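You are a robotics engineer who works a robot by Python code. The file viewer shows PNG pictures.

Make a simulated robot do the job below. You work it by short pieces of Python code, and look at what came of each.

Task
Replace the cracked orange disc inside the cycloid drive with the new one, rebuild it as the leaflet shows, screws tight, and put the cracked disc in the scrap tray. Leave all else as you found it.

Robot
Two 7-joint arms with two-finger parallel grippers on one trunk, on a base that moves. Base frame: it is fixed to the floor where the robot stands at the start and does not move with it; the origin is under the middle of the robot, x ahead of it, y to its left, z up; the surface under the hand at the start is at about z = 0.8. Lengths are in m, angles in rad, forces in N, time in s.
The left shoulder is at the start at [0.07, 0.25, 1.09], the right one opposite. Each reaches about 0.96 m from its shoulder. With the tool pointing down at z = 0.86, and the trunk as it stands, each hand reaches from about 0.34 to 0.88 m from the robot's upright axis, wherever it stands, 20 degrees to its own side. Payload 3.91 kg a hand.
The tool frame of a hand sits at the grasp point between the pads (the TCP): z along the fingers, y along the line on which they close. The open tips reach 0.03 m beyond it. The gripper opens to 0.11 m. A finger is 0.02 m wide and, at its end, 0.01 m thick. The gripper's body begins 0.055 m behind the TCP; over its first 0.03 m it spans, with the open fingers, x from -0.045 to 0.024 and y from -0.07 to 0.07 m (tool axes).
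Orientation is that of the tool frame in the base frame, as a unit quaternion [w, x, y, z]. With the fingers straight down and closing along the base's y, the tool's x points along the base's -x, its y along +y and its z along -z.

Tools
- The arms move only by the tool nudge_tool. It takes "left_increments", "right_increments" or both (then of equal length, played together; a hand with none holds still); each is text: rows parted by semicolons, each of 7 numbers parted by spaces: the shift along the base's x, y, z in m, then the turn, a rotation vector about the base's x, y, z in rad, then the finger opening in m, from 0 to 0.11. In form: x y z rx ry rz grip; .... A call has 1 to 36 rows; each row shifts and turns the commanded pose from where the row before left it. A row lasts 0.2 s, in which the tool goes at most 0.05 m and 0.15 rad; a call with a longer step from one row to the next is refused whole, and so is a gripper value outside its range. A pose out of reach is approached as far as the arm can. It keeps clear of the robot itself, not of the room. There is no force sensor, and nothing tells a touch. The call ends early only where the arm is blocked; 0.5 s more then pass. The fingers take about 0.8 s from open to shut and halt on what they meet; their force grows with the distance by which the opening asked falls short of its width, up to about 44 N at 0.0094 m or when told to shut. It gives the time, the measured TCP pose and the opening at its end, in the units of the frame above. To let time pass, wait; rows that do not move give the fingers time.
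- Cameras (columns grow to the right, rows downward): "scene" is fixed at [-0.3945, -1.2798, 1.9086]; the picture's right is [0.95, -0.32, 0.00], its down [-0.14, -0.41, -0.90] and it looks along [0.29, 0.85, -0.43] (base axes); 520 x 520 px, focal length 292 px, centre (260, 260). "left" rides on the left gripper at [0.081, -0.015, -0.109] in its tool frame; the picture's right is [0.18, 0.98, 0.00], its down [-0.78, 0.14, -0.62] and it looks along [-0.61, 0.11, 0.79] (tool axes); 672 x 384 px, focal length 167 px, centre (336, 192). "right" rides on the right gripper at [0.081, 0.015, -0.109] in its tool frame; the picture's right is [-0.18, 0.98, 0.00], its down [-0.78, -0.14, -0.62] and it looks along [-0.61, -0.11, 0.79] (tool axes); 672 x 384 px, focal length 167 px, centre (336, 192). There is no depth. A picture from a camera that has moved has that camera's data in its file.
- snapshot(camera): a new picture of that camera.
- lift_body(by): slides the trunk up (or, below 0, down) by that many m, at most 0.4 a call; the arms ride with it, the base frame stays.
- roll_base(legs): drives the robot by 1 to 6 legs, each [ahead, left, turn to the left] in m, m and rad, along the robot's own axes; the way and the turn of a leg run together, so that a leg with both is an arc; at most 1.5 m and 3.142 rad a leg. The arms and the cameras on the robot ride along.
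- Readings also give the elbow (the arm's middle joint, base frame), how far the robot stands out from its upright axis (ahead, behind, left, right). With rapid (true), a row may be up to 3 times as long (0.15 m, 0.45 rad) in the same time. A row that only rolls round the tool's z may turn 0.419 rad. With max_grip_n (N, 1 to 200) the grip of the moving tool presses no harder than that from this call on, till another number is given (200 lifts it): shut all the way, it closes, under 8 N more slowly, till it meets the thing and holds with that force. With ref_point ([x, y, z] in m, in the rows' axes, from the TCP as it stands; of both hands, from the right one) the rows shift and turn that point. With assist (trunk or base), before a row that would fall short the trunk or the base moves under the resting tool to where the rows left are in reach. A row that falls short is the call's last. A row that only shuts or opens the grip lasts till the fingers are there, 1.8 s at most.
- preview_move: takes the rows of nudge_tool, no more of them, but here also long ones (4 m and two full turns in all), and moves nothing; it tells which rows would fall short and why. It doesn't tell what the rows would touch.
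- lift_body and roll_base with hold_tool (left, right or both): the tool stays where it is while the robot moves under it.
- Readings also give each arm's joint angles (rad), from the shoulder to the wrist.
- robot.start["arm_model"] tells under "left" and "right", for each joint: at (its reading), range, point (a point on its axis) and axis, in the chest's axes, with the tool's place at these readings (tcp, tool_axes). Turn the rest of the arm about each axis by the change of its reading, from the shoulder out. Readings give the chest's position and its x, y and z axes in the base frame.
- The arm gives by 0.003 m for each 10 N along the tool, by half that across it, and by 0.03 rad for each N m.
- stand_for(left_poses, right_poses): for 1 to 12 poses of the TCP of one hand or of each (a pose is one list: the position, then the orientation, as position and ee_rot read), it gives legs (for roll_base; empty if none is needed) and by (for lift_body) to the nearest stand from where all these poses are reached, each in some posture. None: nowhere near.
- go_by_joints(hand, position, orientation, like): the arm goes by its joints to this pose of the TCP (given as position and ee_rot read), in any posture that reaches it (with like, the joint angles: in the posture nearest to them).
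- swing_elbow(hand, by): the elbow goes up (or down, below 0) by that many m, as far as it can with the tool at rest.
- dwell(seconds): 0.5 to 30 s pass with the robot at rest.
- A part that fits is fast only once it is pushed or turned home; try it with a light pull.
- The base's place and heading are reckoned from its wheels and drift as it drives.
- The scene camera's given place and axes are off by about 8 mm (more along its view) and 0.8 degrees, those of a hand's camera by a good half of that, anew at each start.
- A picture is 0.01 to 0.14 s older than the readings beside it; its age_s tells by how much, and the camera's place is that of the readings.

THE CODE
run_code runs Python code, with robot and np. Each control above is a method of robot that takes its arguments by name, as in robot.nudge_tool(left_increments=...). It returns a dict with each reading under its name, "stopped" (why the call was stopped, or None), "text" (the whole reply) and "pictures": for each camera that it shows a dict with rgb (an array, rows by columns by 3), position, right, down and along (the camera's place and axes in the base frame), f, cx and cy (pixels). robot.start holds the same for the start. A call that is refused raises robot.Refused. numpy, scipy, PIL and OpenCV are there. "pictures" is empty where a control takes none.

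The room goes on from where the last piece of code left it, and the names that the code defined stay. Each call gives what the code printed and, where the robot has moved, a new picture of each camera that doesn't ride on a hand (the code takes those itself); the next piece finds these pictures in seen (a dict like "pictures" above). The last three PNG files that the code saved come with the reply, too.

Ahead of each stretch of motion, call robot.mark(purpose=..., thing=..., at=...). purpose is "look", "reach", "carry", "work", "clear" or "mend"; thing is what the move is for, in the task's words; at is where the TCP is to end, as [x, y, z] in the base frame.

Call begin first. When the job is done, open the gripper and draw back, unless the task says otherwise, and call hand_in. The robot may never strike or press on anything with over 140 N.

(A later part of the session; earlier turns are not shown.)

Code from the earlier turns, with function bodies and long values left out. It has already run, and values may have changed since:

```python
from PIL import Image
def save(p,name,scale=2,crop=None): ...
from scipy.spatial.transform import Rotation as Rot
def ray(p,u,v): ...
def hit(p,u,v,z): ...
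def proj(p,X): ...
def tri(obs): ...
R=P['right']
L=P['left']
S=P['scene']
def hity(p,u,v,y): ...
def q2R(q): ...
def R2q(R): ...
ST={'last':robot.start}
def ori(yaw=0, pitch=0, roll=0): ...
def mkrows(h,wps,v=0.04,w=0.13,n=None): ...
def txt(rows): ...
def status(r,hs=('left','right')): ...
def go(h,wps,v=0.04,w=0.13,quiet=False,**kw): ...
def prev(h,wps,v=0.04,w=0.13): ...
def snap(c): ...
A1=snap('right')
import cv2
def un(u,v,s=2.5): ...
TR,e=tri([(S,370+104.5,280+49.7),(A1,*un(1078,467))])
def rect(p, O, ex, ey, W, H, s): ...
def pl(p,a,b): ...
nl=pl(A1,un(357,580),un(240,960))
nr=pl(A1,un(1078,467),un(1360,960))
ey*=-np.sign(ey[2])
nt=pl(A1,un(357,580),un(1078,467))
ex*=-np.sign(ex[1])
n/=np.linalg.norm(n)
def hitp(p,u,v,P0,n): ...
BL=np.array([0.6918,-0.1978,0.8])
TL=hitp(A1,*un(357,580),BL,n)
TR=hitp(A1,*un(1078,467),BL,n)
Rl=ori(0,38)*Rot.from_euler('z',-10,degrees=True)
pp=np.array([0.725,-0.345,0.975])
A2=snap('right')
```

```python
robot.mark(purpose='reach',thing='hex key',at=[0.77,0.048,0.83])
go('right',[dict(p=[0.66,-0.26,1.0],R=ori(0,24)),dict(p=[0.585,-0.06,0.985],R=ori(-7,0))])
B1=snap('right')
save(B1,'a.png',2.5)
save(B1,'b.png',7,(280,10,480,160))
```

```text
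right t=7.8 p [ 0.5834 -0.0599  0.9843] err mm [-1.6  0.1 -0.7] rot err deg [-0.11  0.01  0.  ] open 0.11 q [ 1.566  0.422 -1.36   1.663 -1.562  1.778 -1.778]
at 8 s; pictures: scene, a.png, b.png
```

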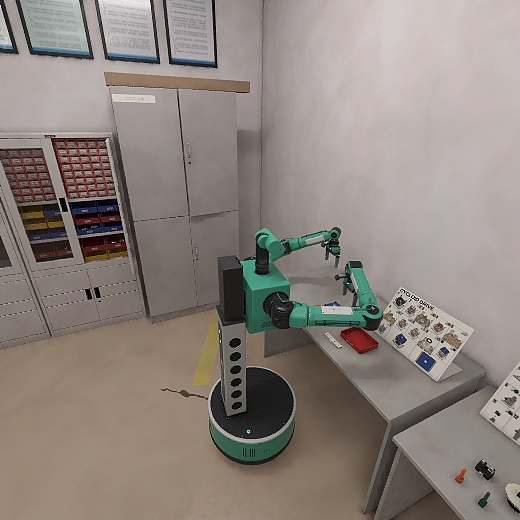

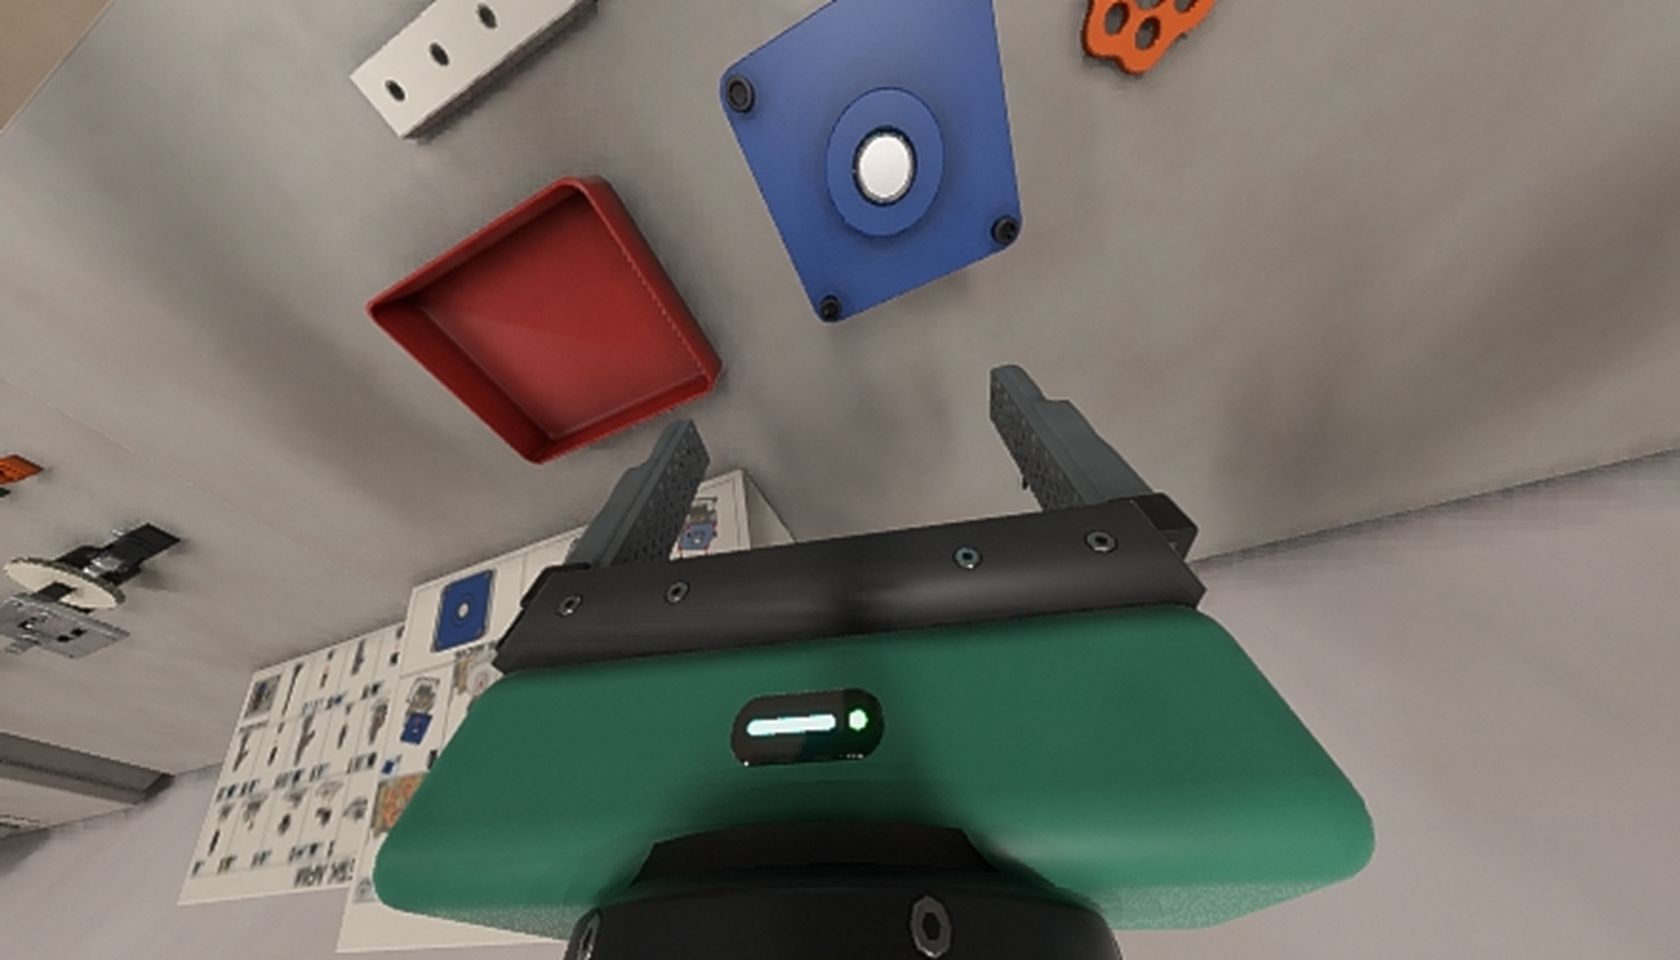

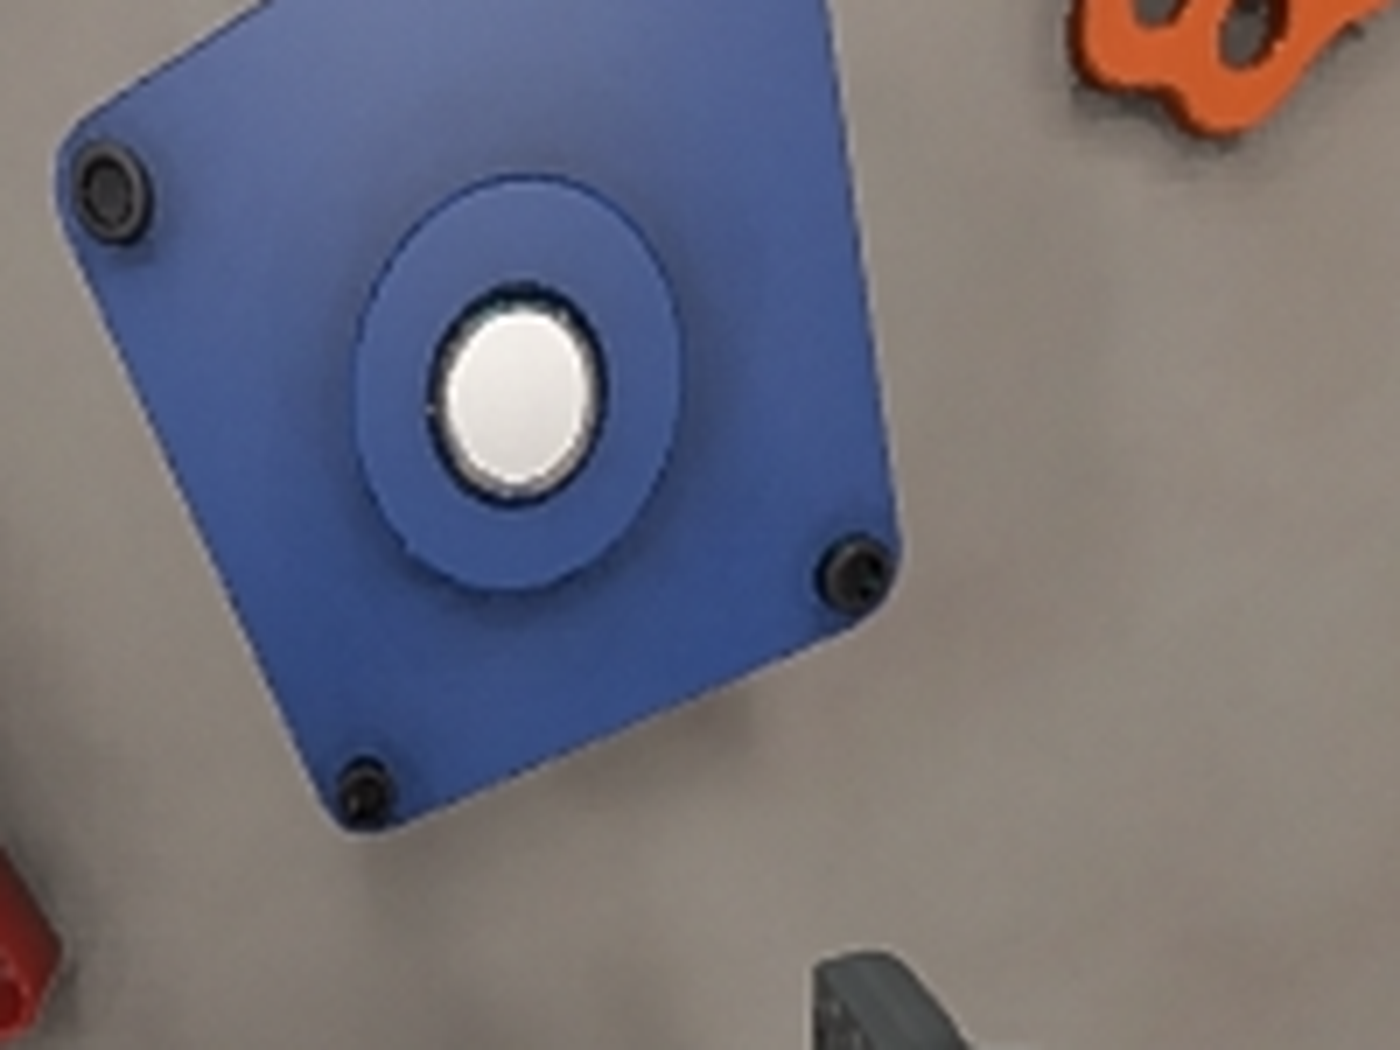

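```python
def c7(u,v,x0,y0,s): return x0+u/s,y0+v/s
r_=lambda u,v:(R,*c7(u,v,380,60,7))
b_=lambda u,v:(B1,*c7(u,v,280,10,7))
print('shaft',tri([r_(533,630),b_(519,394)]))
print('scr near-right',tri([r_(318,487),b_(110,192)]))
print('scr far-left',tri([r_(668,722),b_(858,578)]))
print('rack1',tri([(R,601/2,188/2),(B1,395/2.5,90/2.5)]))
print('rack2',tri([(R,637/2,176/2),(B1,438/2.5,53/2.5)]))
print('rack3',tri([(R,674/2,163/2),(B1,487/2.5,15/2.5)]))
print(B1['read'])
save(R,'a.png',8,(270,50,390,130))
save(B1,'b.png',16,(280,20,320,60))
```

```text
shaft (array([ 0.5141, -0.0198,  0.9061]), [array([-0.31,  0.28]), array([ 0.26, -0.62])])
scr near-right (array([ 0.4801, -0.0628,  0.8952]), [array([-0.24,  0.27]), array([ 0.13, -0.6 ])])
scr far-left (array([0.5498, 0.0233, 0.8952]), [array([-0.5,  0.4]), array([ 0.52, -0.84])])
rack1 (array([ 0.4154, -0.2413,  0.805 ]), [array([-0.13,  0.33]), array([-0.05, -0.52])])
rack2 (array([ 0.4121, -0.2084,  0.8064]), [array([-0.11,  0.25]), array([-0.04, -0.41])])
rack3 (array([ 0.4089, -0.1763,  0.8055]), [array([-0.15,  0.31]), array([-0.03, -0.55])])
{'stopped': None, 'taken': ''}
at 8 s; pictures: a.png, b.png
```

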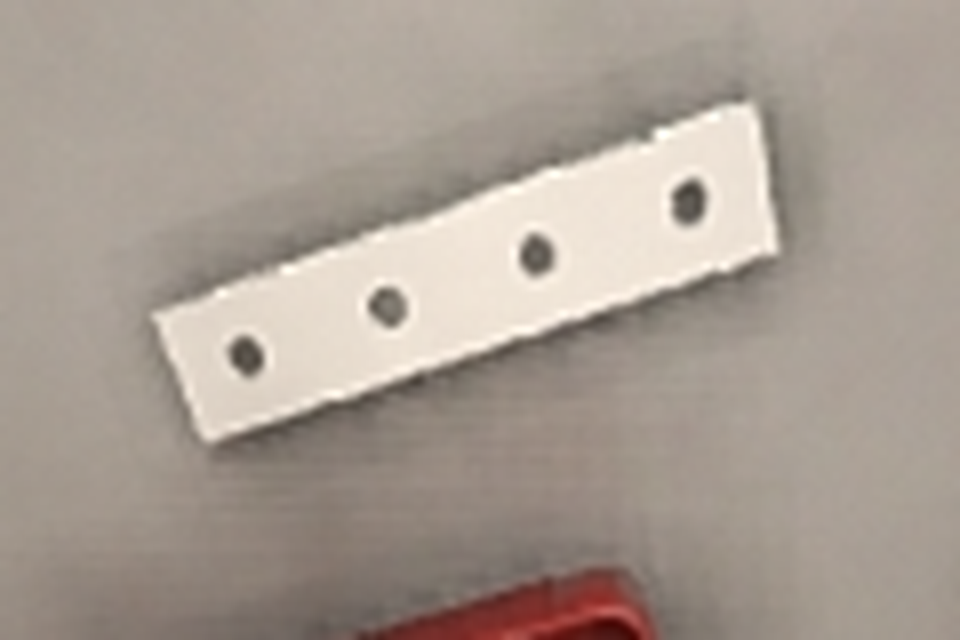

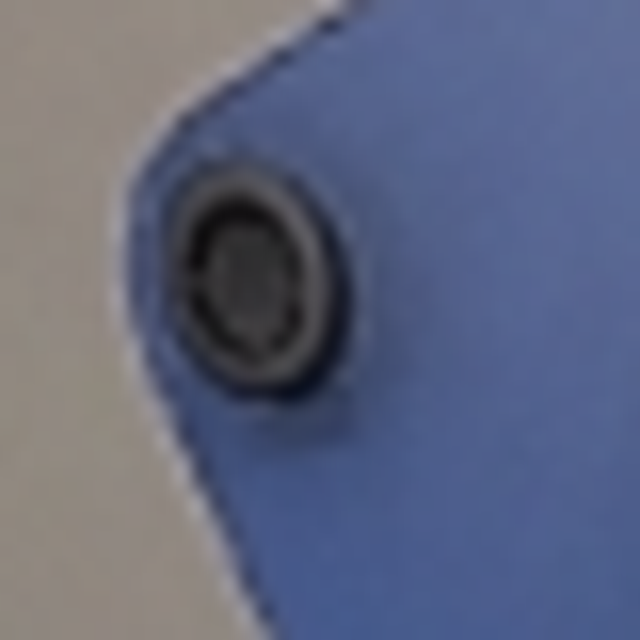

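```python
def snapavg(c,n=6):
    ps=[robot.snapshot(camera=c)['pictures'][c] for i in range(n)]
    p=dict(ps[-1]);p['f32']=np.mean([q['rgb'].astype(np.float32) for q in ps],0);p['rgb']=np.clip(p['f32']+.5,0,255).astype(np.uint8)
    p['cam']=c;p['read']={k:v for k,v in ST['move'].items() if k not in('pictures','text')} if 'move' in ST else None
    p['spread']=np.std([q['rgb'].astype(np.float32) for q in ps],0).mean()
    return p
_go=go
def go(h,wps,**kw):
    r=_go(h,wps,**kw);ST['move']=r;return r
B1=snapavg('right');print(B1['spread'])
save(B1,'c.png',16,(280,20,320,60))
go('right',[dict(p=[0.68,0.0,0.955],g=0.06),dict(p=[0.755,0.045,0.875],g=0.03)])
B2=snapavg('right')
save(B2,'a.png',2.5)
save(B2,'b.png',7,(250,20,450,220))
print(B2['read'])
```

```text
7.510935
right t=9.6 p [0.754  0.0449 0.8744] err mm [-1.  -0.1 -0.6] rot err deg [-0.11  0.01  0.  ] open 0.0306 q [ 1.506 -0.087 -1.501  0.67  -1.672  1.562 -2.264]
{'stopped': None, 't': 9.6, 'left_position': [0.6558, 0.2758, 1.0612], 'left_ee_rot': [-0.001, 0.001, 1.0, 0.0], 'left_opening': 0.1098, 'left_joint angles': [1.539, 0.682, -1.098, 1.459, 1.487, -2.016, 0.75], 'left_elbow': [0.3927, 0.4887, 1.0973], 'right_position': [0.754, 0.0449, 0.8744], 'right_ee_rot': [0.0, 0.061, 0.998, -0.001], 'right_opening': 0.0306, 'right_joint angles': [1.506, -0.087, -1.501, 0.67, -1.672, 1.562, -2.264], 'right_elbow': [0.4651, -0.1923, 1.0722], "right joints allow a turn about the tool's z of": [5.236, -0.698], 'trunk travel left (down, up)': [-0.525, 0.415], 'robot x, y, heading': [0.0003, 0.0016, -0.001], 'stands out': [0.809, 0.29, 0.575, 0.313], 'chest position': [0.0043, 0.0001, 1.0961], 'chest axes': [[1.0, -0.0001, -0.0047], [0.0001, 1.0, -0.0008], [0.0047, 0.0008, 1.0]]}
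at 10 s; pictures: scene, c.png, a.png, b.png
```

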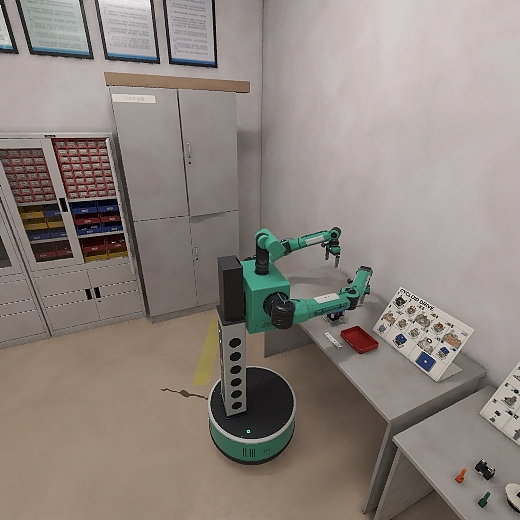

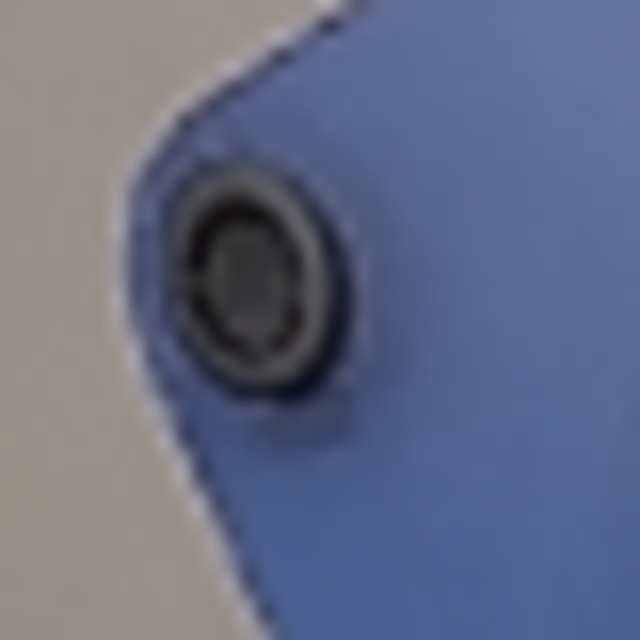

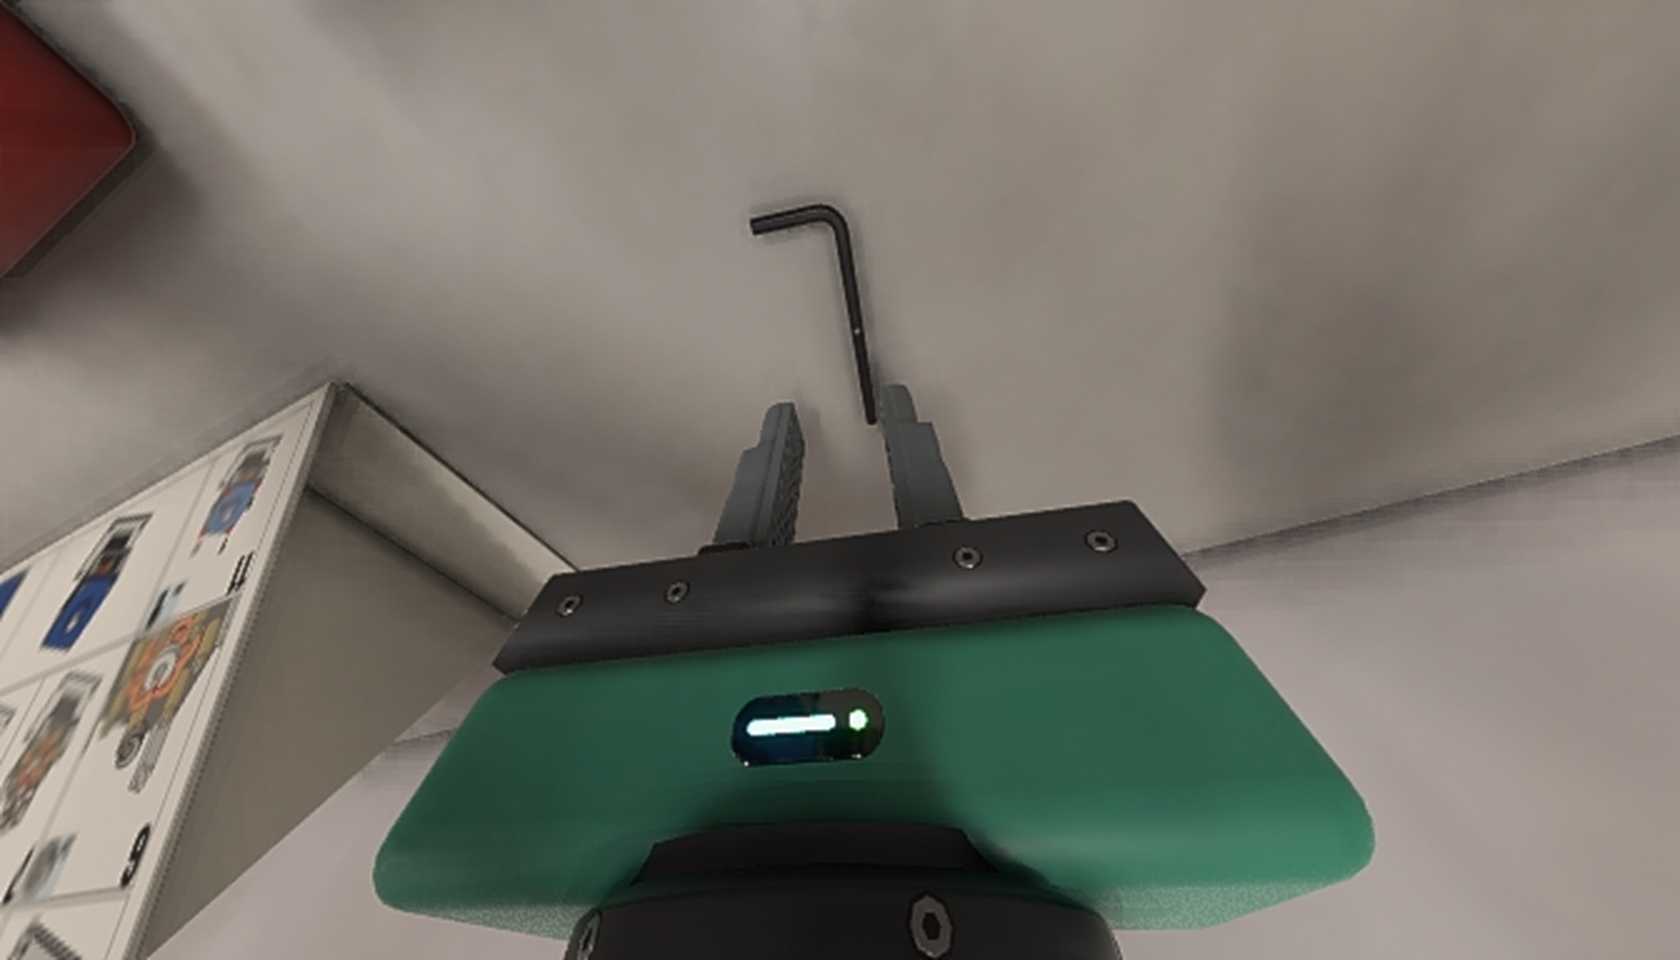

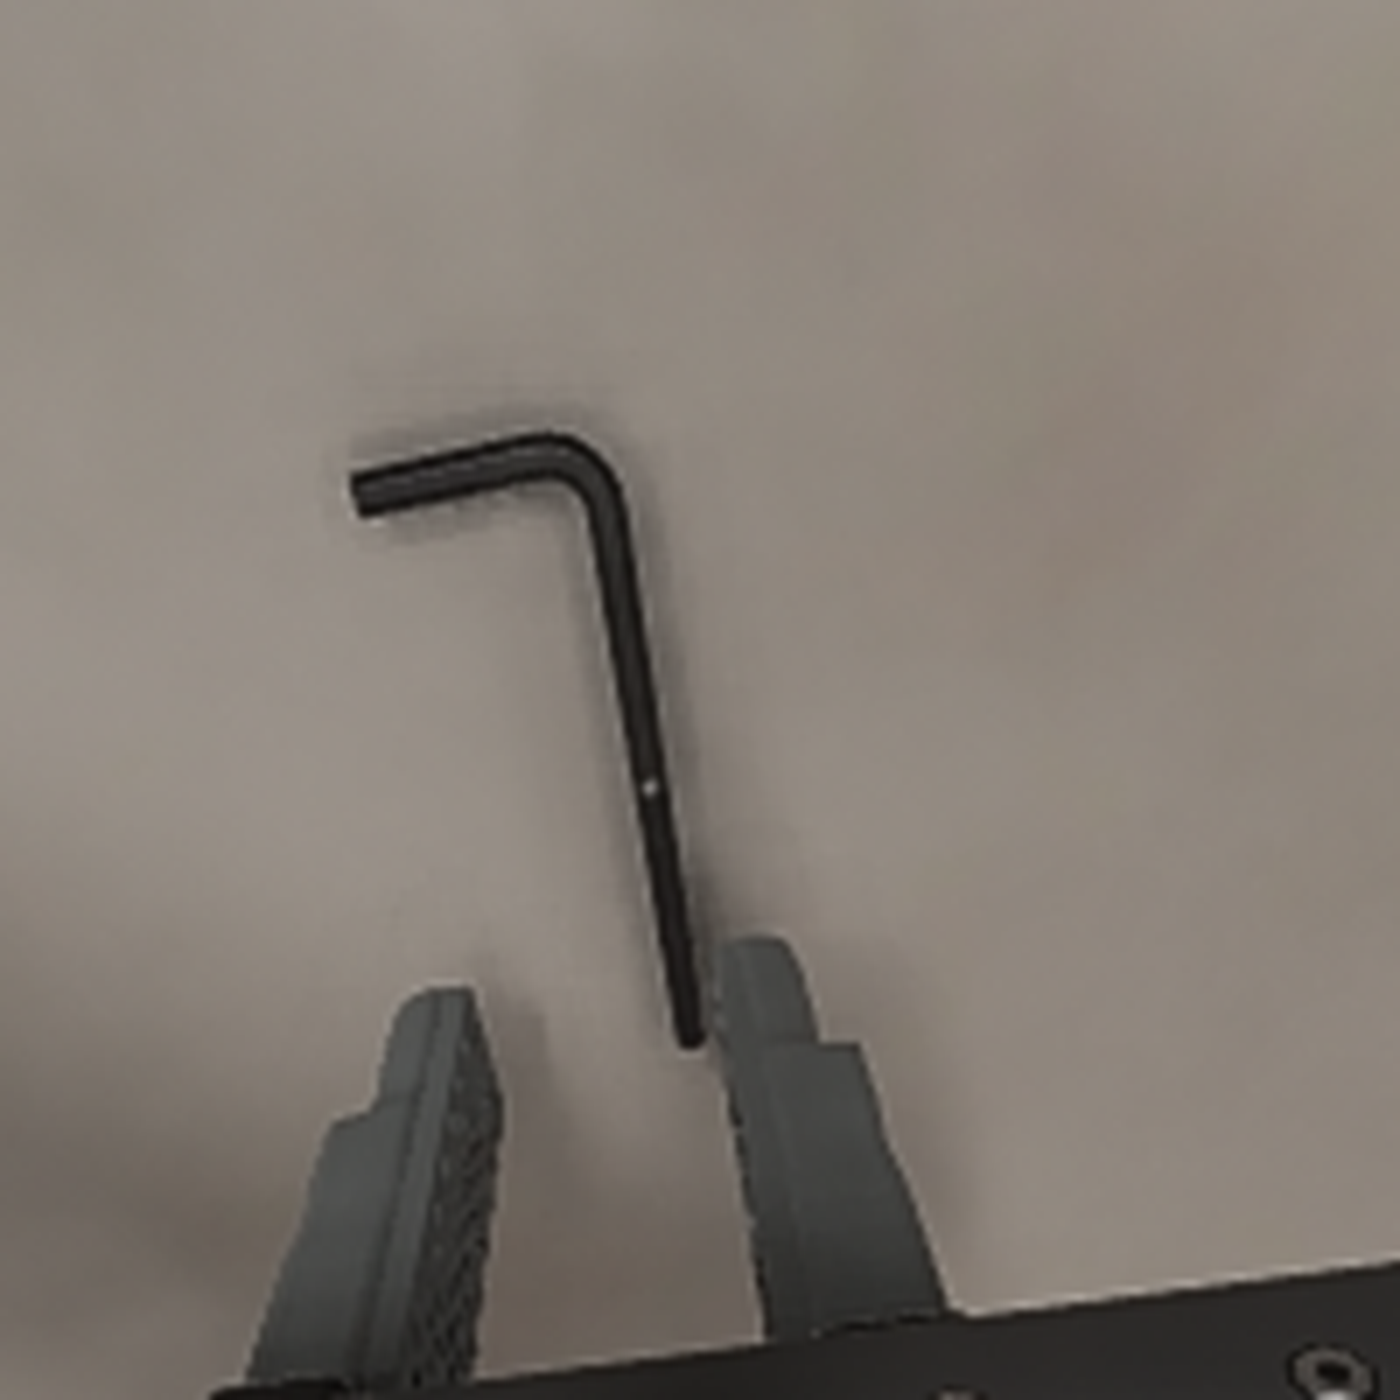

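```python
def camRT(p): return np.array([p['right'],p['down'],p['along']]).T,np.array(p['position'])
MN={}
for h,p in(('left',L),('right',R)):
    Rt=q2R(robot.start[h+'_ee_rot']).as_matrix();Rc,pc=camRT(p)
    MN[h]=(Rt.T@Rc,Rt.T@(pc-robot.start[h+'_position']));print(MN[h])
Rt=q2R(B2['read']['right_ee_rot']).as_matrix();Rc,pc=camRT(B2);print(Rt.T@Rc,Rt.T@(pc-B2['read']['right_position']))
print(repr(B2['position']),repr(B2['right']),repr(B2['read']['right_ee_rot']))
def toolpt(p,h,X):
    Rc,pc=camRT(p);Rt=Rc@MN[h][0].T;pt=pc-Rt@MN[h][1];return pt+np.array(X)@Rt.T
from PIL import ImageDraw
def view(p,name,crop,s,pts=None,lines=None,gamma=1,grid=False,mode=Image.BICUBIC):
    a=p['rgb'] if gamma==1 else (255*(p['rgb']/255.)**gamma).astype(np.uint8)
    im=Image.fromarray(a).crop(crop);im=im.resize((int(im.width*s),int(im.height*s)),mode);d=ImageDraw.Draw(im)
    T=lambda uv:((uv[0]-crop[0])*s,(uv[1]-crop[1])*s)
    if pts is not None:
        for uv in pts:
            x,y=T(uv);d.line([x-5,y,x+5,y],fill=(0,255,0));d.line([x,y-5,x,y+5],fill=(0,255,0))
    if lines is not None:
        for l in lines: d.line([T(uv) for uv in l],fill=(255,255,0),width=1)
    if name: im.save(name)
    return im
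def fing(o): return [[[sx*.01,sy*o/2,z] for sx,z in((1,-.03),(1,.03),(-1,.03),(-1,-.03))] for sy in(1,-1)]
view(B2,'a.png',(280,140,400,230),12,lines=[proj(B2,toolpt(B2,'right',f)) for f in fing(.0306)],gamma=.7)
view(B1,'b.png',(220,130,480,240),6,lines=[proj(B1,toolpt(B1,'right',f)) for f in fing(.11)],gamma=.7)
view(L,'c.png',(190,140,460,250),6,lines=[proj(L,toolpt(L,'left',f)) for f in fing(.1098)],gamma=.7)
for u,v in[(358,495),(604,440),(690,1045)]: print(hit(B2,250+u/7,20+v/7,0.802))
```

```text
(array([[ 0.1792, -0.7758, -0.6051],
       [ 0.9838,  0.1412,  0.1104],
       [-0.0002, -0.6151,  0.7886]]), array([ 0.0817, -0.0161, -0.1075]))
(array([[-0.1795, -0.7755, -0.6055],
       [ 0.9838, -0.1412, -0.1109],
       [ 0.0004, -0.6155,  0.7882]]), array([ 0.0813,  0.0156, -0.1089]))
[[-0.1778 -0.7762 -0.6049]
 [ 0.9841 -0.1405 -0.109 ]
 [-0.0004 -0.6146  0.7888]] [ 0.0804  0.015  -0.109 ]
array([0.676 , 0.0698, 0.9834]) array([ 0.2963,  0.9551, -0.0015]) [0.0, 0.061, 0.998, -0.001]
[0.6867 0.0321 0.802 ]
[0.6905 0.0653 0.802 ]
[0.7814 0.0532 0.802 ]
at 10 s; pictures: a.png, b.png, c.png
```

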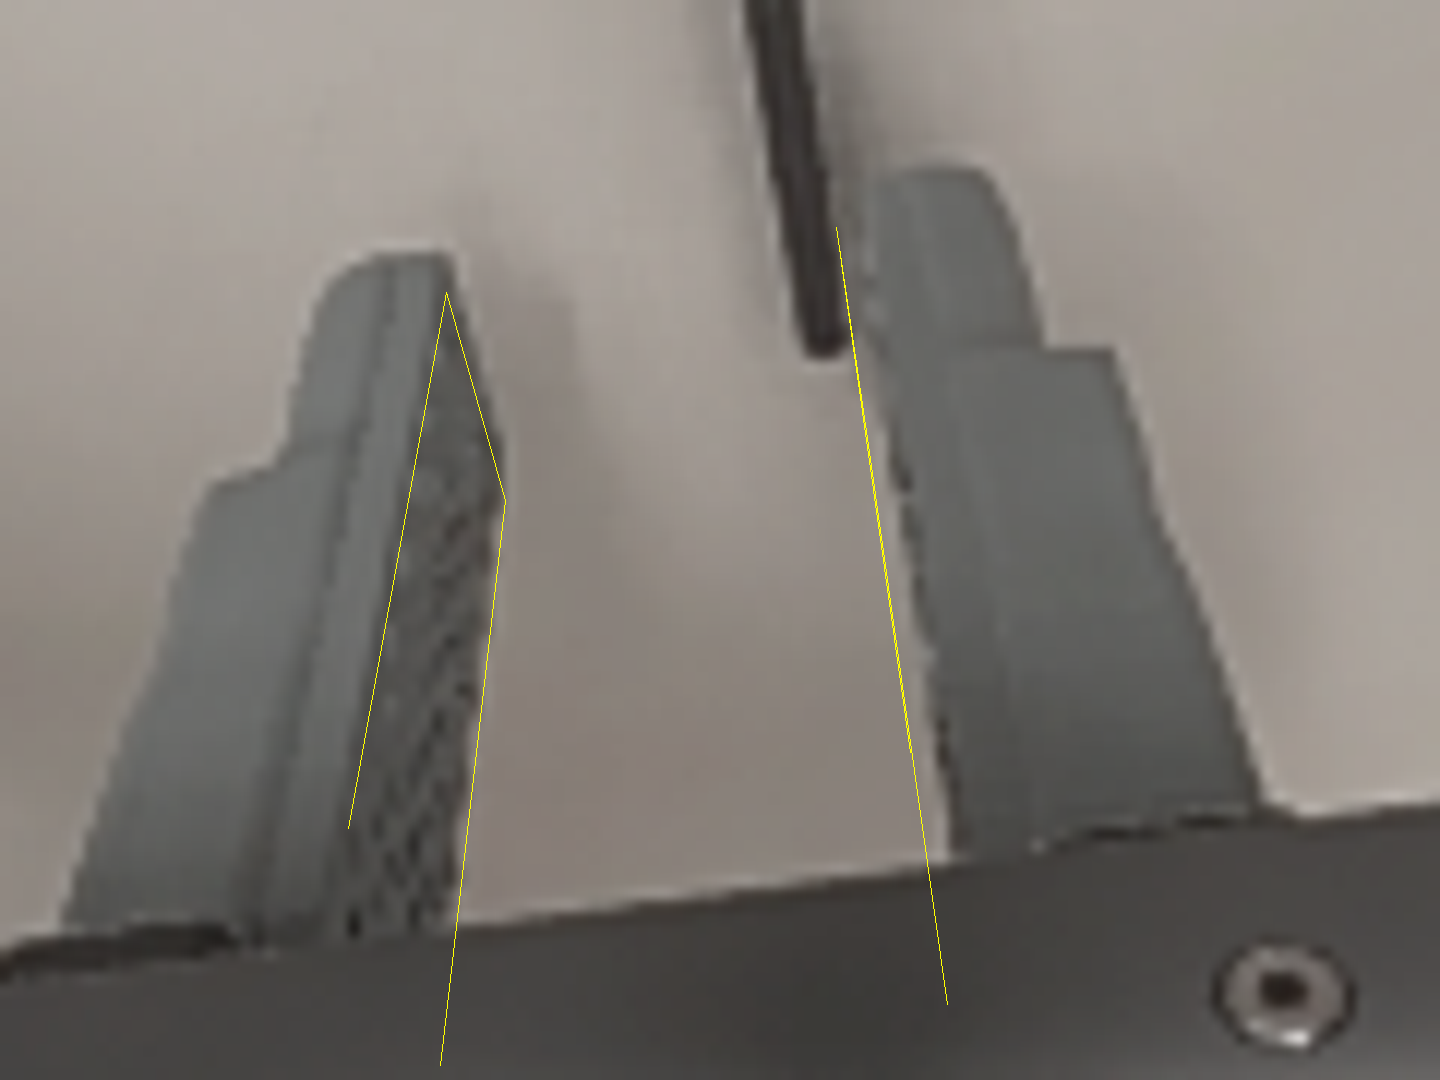

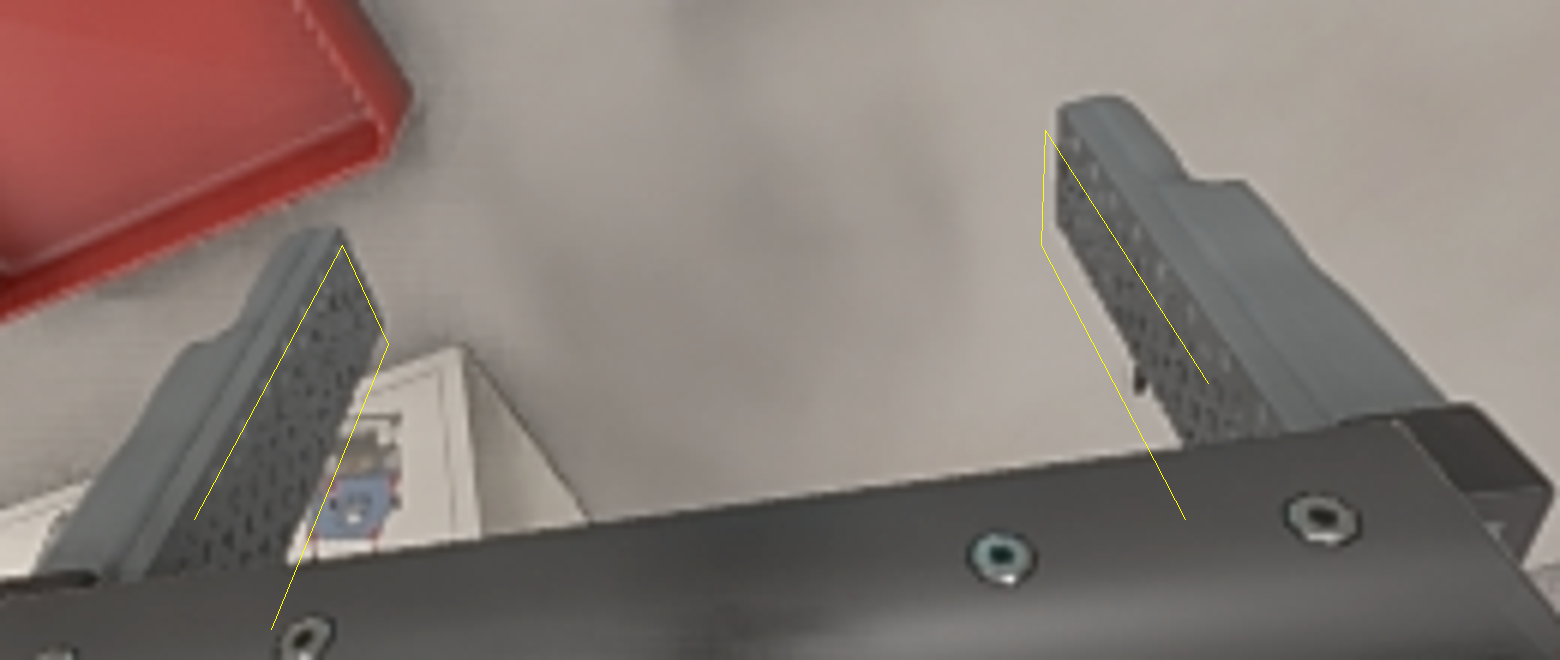

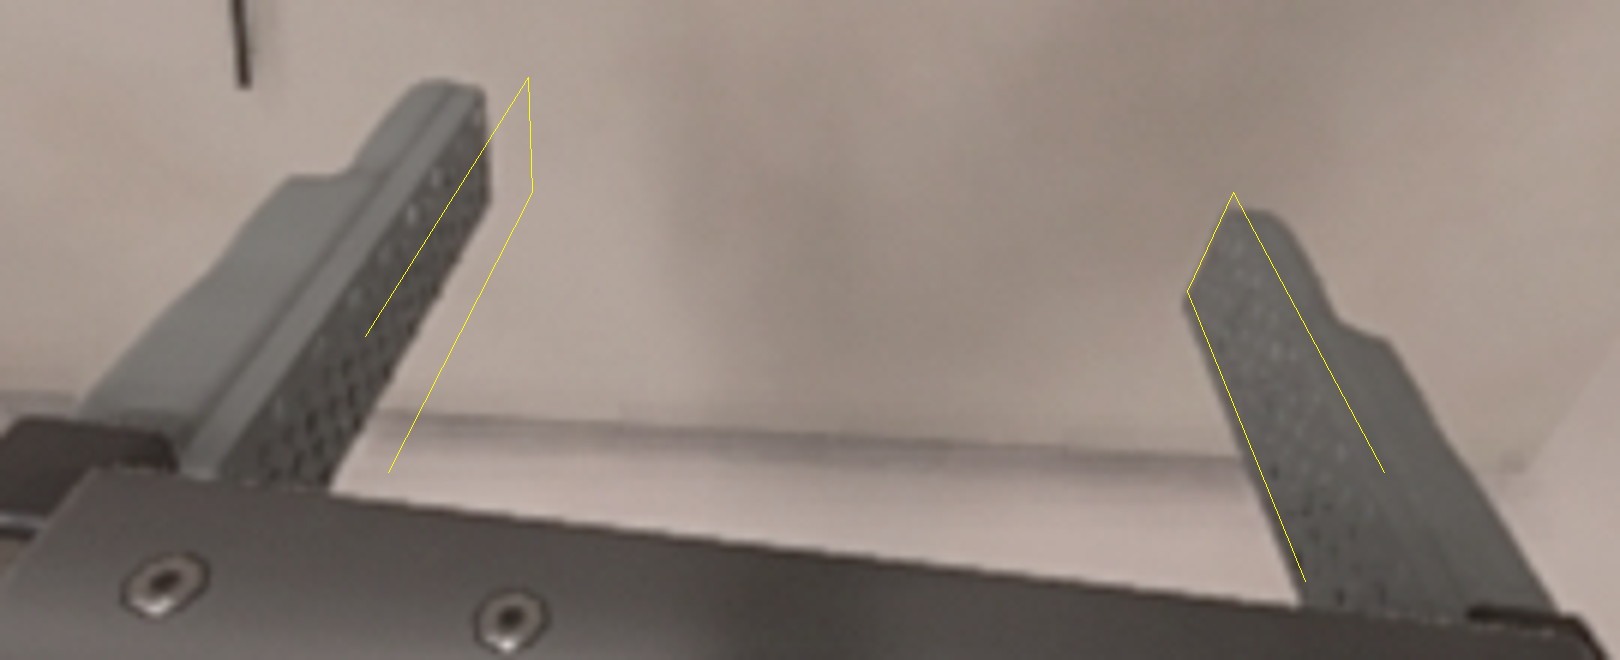

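```python
print(tri([(B2,250+358/7,20+495/7),(L,1252/6,650/6)]),tri([(B2,250+690/7,20+1045/7),(L,1385/6,928/6)]))
# leaflet plane rectifications
def rectg(p,O,ex,ey,W,H,s): return cv2.cvtColor(rect(p,O,ex,ey,W,H,s),cv2.COLOR_RGB2GRAY)
ey2=np.cross(ex,n);ey2*=np.sign(ey2@ey)
O=TL-ex*0.02-ey2*0.01
ims=[rect(p,O,ex,ey2,0.46,0.34,1700) for p in(A1,A2,B2,L)]
Image.fromarray(np.vstack([np.hstack(ims[:2]),np.hstack(ims[2:])])).save('a.png')
```

```text
(array([0.6852, 0.036 , 0.8219]), [array([-0.38, -0.35]), array([0.18, 0.2 ])]) (array([0.7781, 0.0541, 0.814 ]), [array([0.66, 2.59]), array([ 0.11, -1.39])])
at 10 s; pictures: a.png
```

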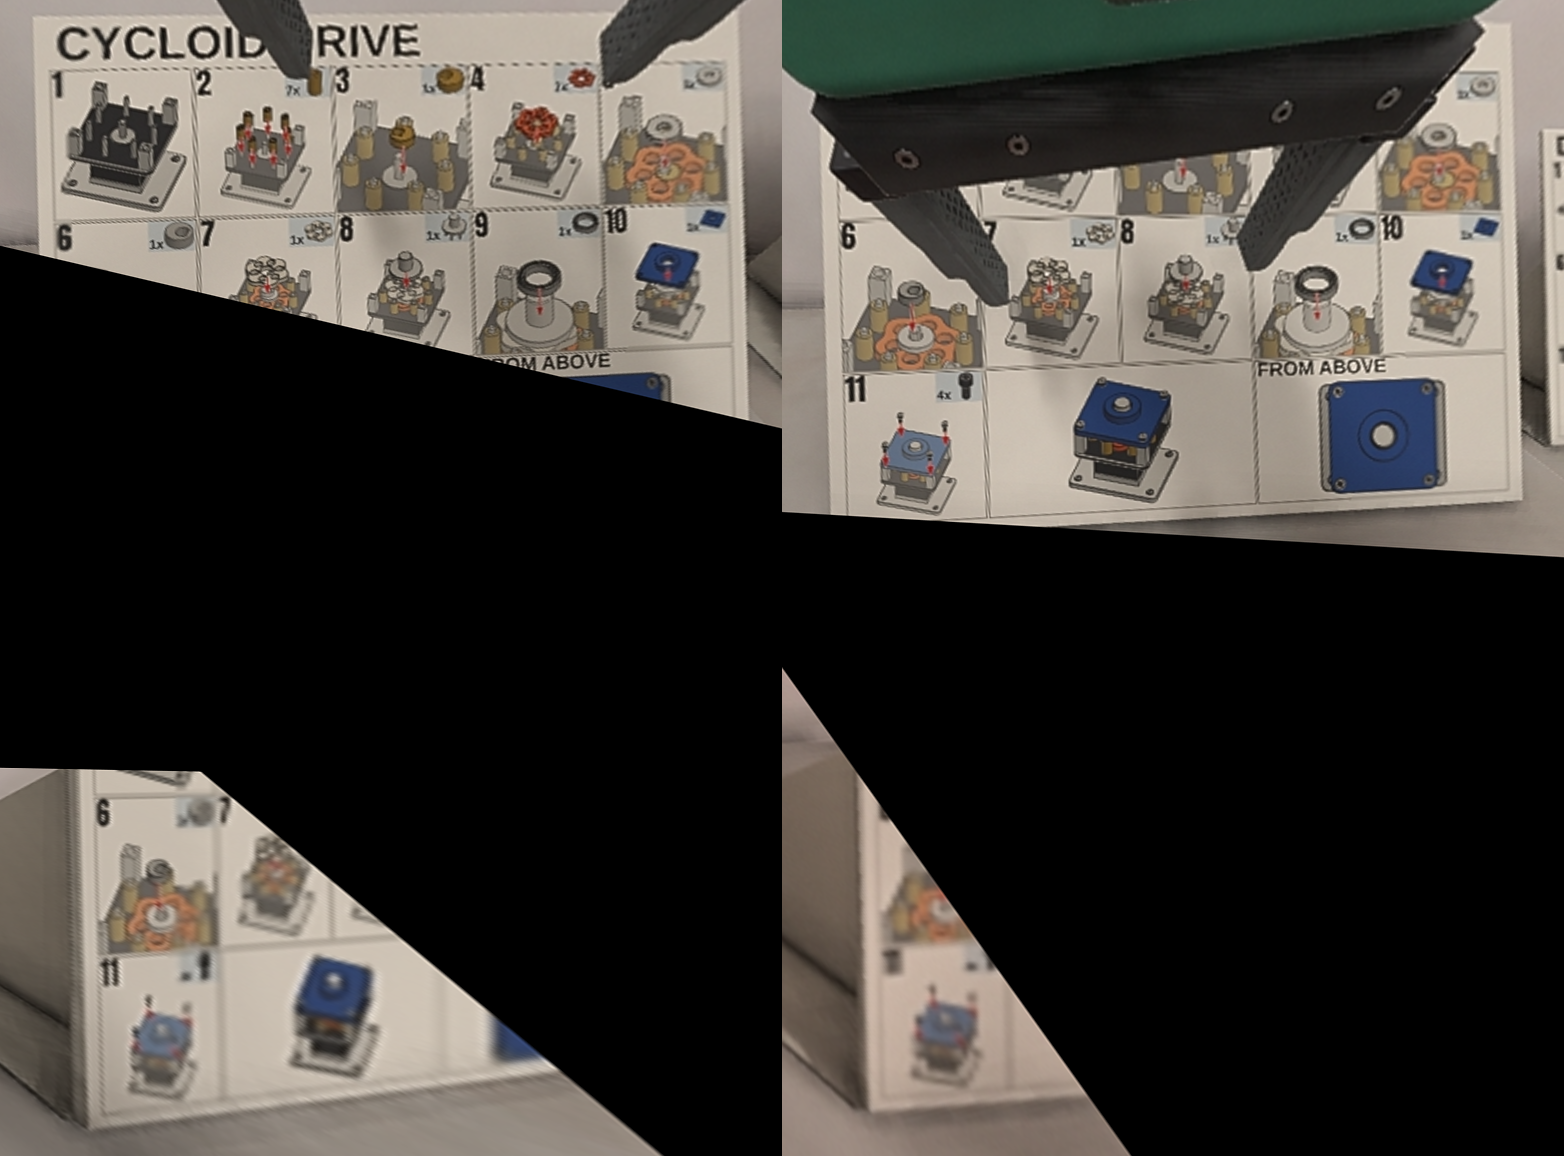

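```python
def tiles(items,name,r=10,s=12,cols=6,gamma=1):
    out=[]
    for p,u,v in items:
        x0,y0=int(round(u))-r,int(round(v))-r
        im=view(p,None,(x0,y0,x0+2*r,y0+2*r),s,pts=[(u,v)],gamma=gamma)
        out.append(np.array(im))
    while len(out)%cols: out.append(out[0]*0)
    Image.fromarray(np.vstack([np.hstack(out[i:i+cols]) for i in range(0,len(out),cols)])).save(name)
def gray(p): return (p['f32'] if 'f32' in p else p['rgb'].astype(np.float32)).mean(2).astype(np.float32)
def symc(p,u,v,r=4,g=None,rng=1.5):
    # centre of point symmetry
    g=gray(p) if g is None else g
    from scipy.optimize import minimize
    from scipy.ndimage import map_coordinates as mc
    xs,ys=np.meshgrid(np.arange(-r,r+.1,.5),np.arange(-r,r+.1,.5));m=xs**2+ys**2<=r*r;xs=xs[m];ys=ys[m]
    f=lambda c:np.mean(np.abs(mc(g,[c[1]-.5+ys,c[0]-.5+xs],order=1)-mc(g,[c[1]-.5-ys,c[0]-.5-xs],order=1)))
    o=minimize(f,[u,v],method='Nelder-Mead',options=dict(initial_simplex=np.array([[u,v],[u+.5,v],[u,v+.5]]),xatol=.01))
    return o.x
L1=snapavg('left')
sR=[symc(B1,u/2.5,v/2.5) for u,v in[(570,605),(677,592),(966,557),(1101,541)]]
sL=[symc(L1,u/2,v/2) for u,v in[(435,474),(550,487),(799,513),(891,522)]]
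print(sR,sL)
fR1=[(220+341/6,130+227/6),(220+385/6,130+325/6),(220+1058/6,130+106/6),(220+1057/6,130+222/6)]
fL1=[(190+485/6,140+87/6),(190+491/6,140+203/6),(190+1226/6,140+207/6),(190+1183/6,140+300/6)]
tiles([(B1,*x) for x in sR]+[(L1,*x) for x in sL]+[(B1,*x) for x in fR1]+[(L1,*x) for x in fL1],'a.png',cols=4,gamma=.7,s=14)
print(L1['position']-L['position'])
```

```text
[array([227.7483, 241.6478]), array([270.5353, 236.6474]), array([386.8986, 222.5835]), array([440.5263, 216.1911])] [array([217.598 , 236.9501]), array([275.2165, 243.0104]), array([399.9408, 256.069 ]), array([445.665 , 260.9525])]
[-0.0003  0.0001  0.0003]
at 10 s; pictures: a.png
```

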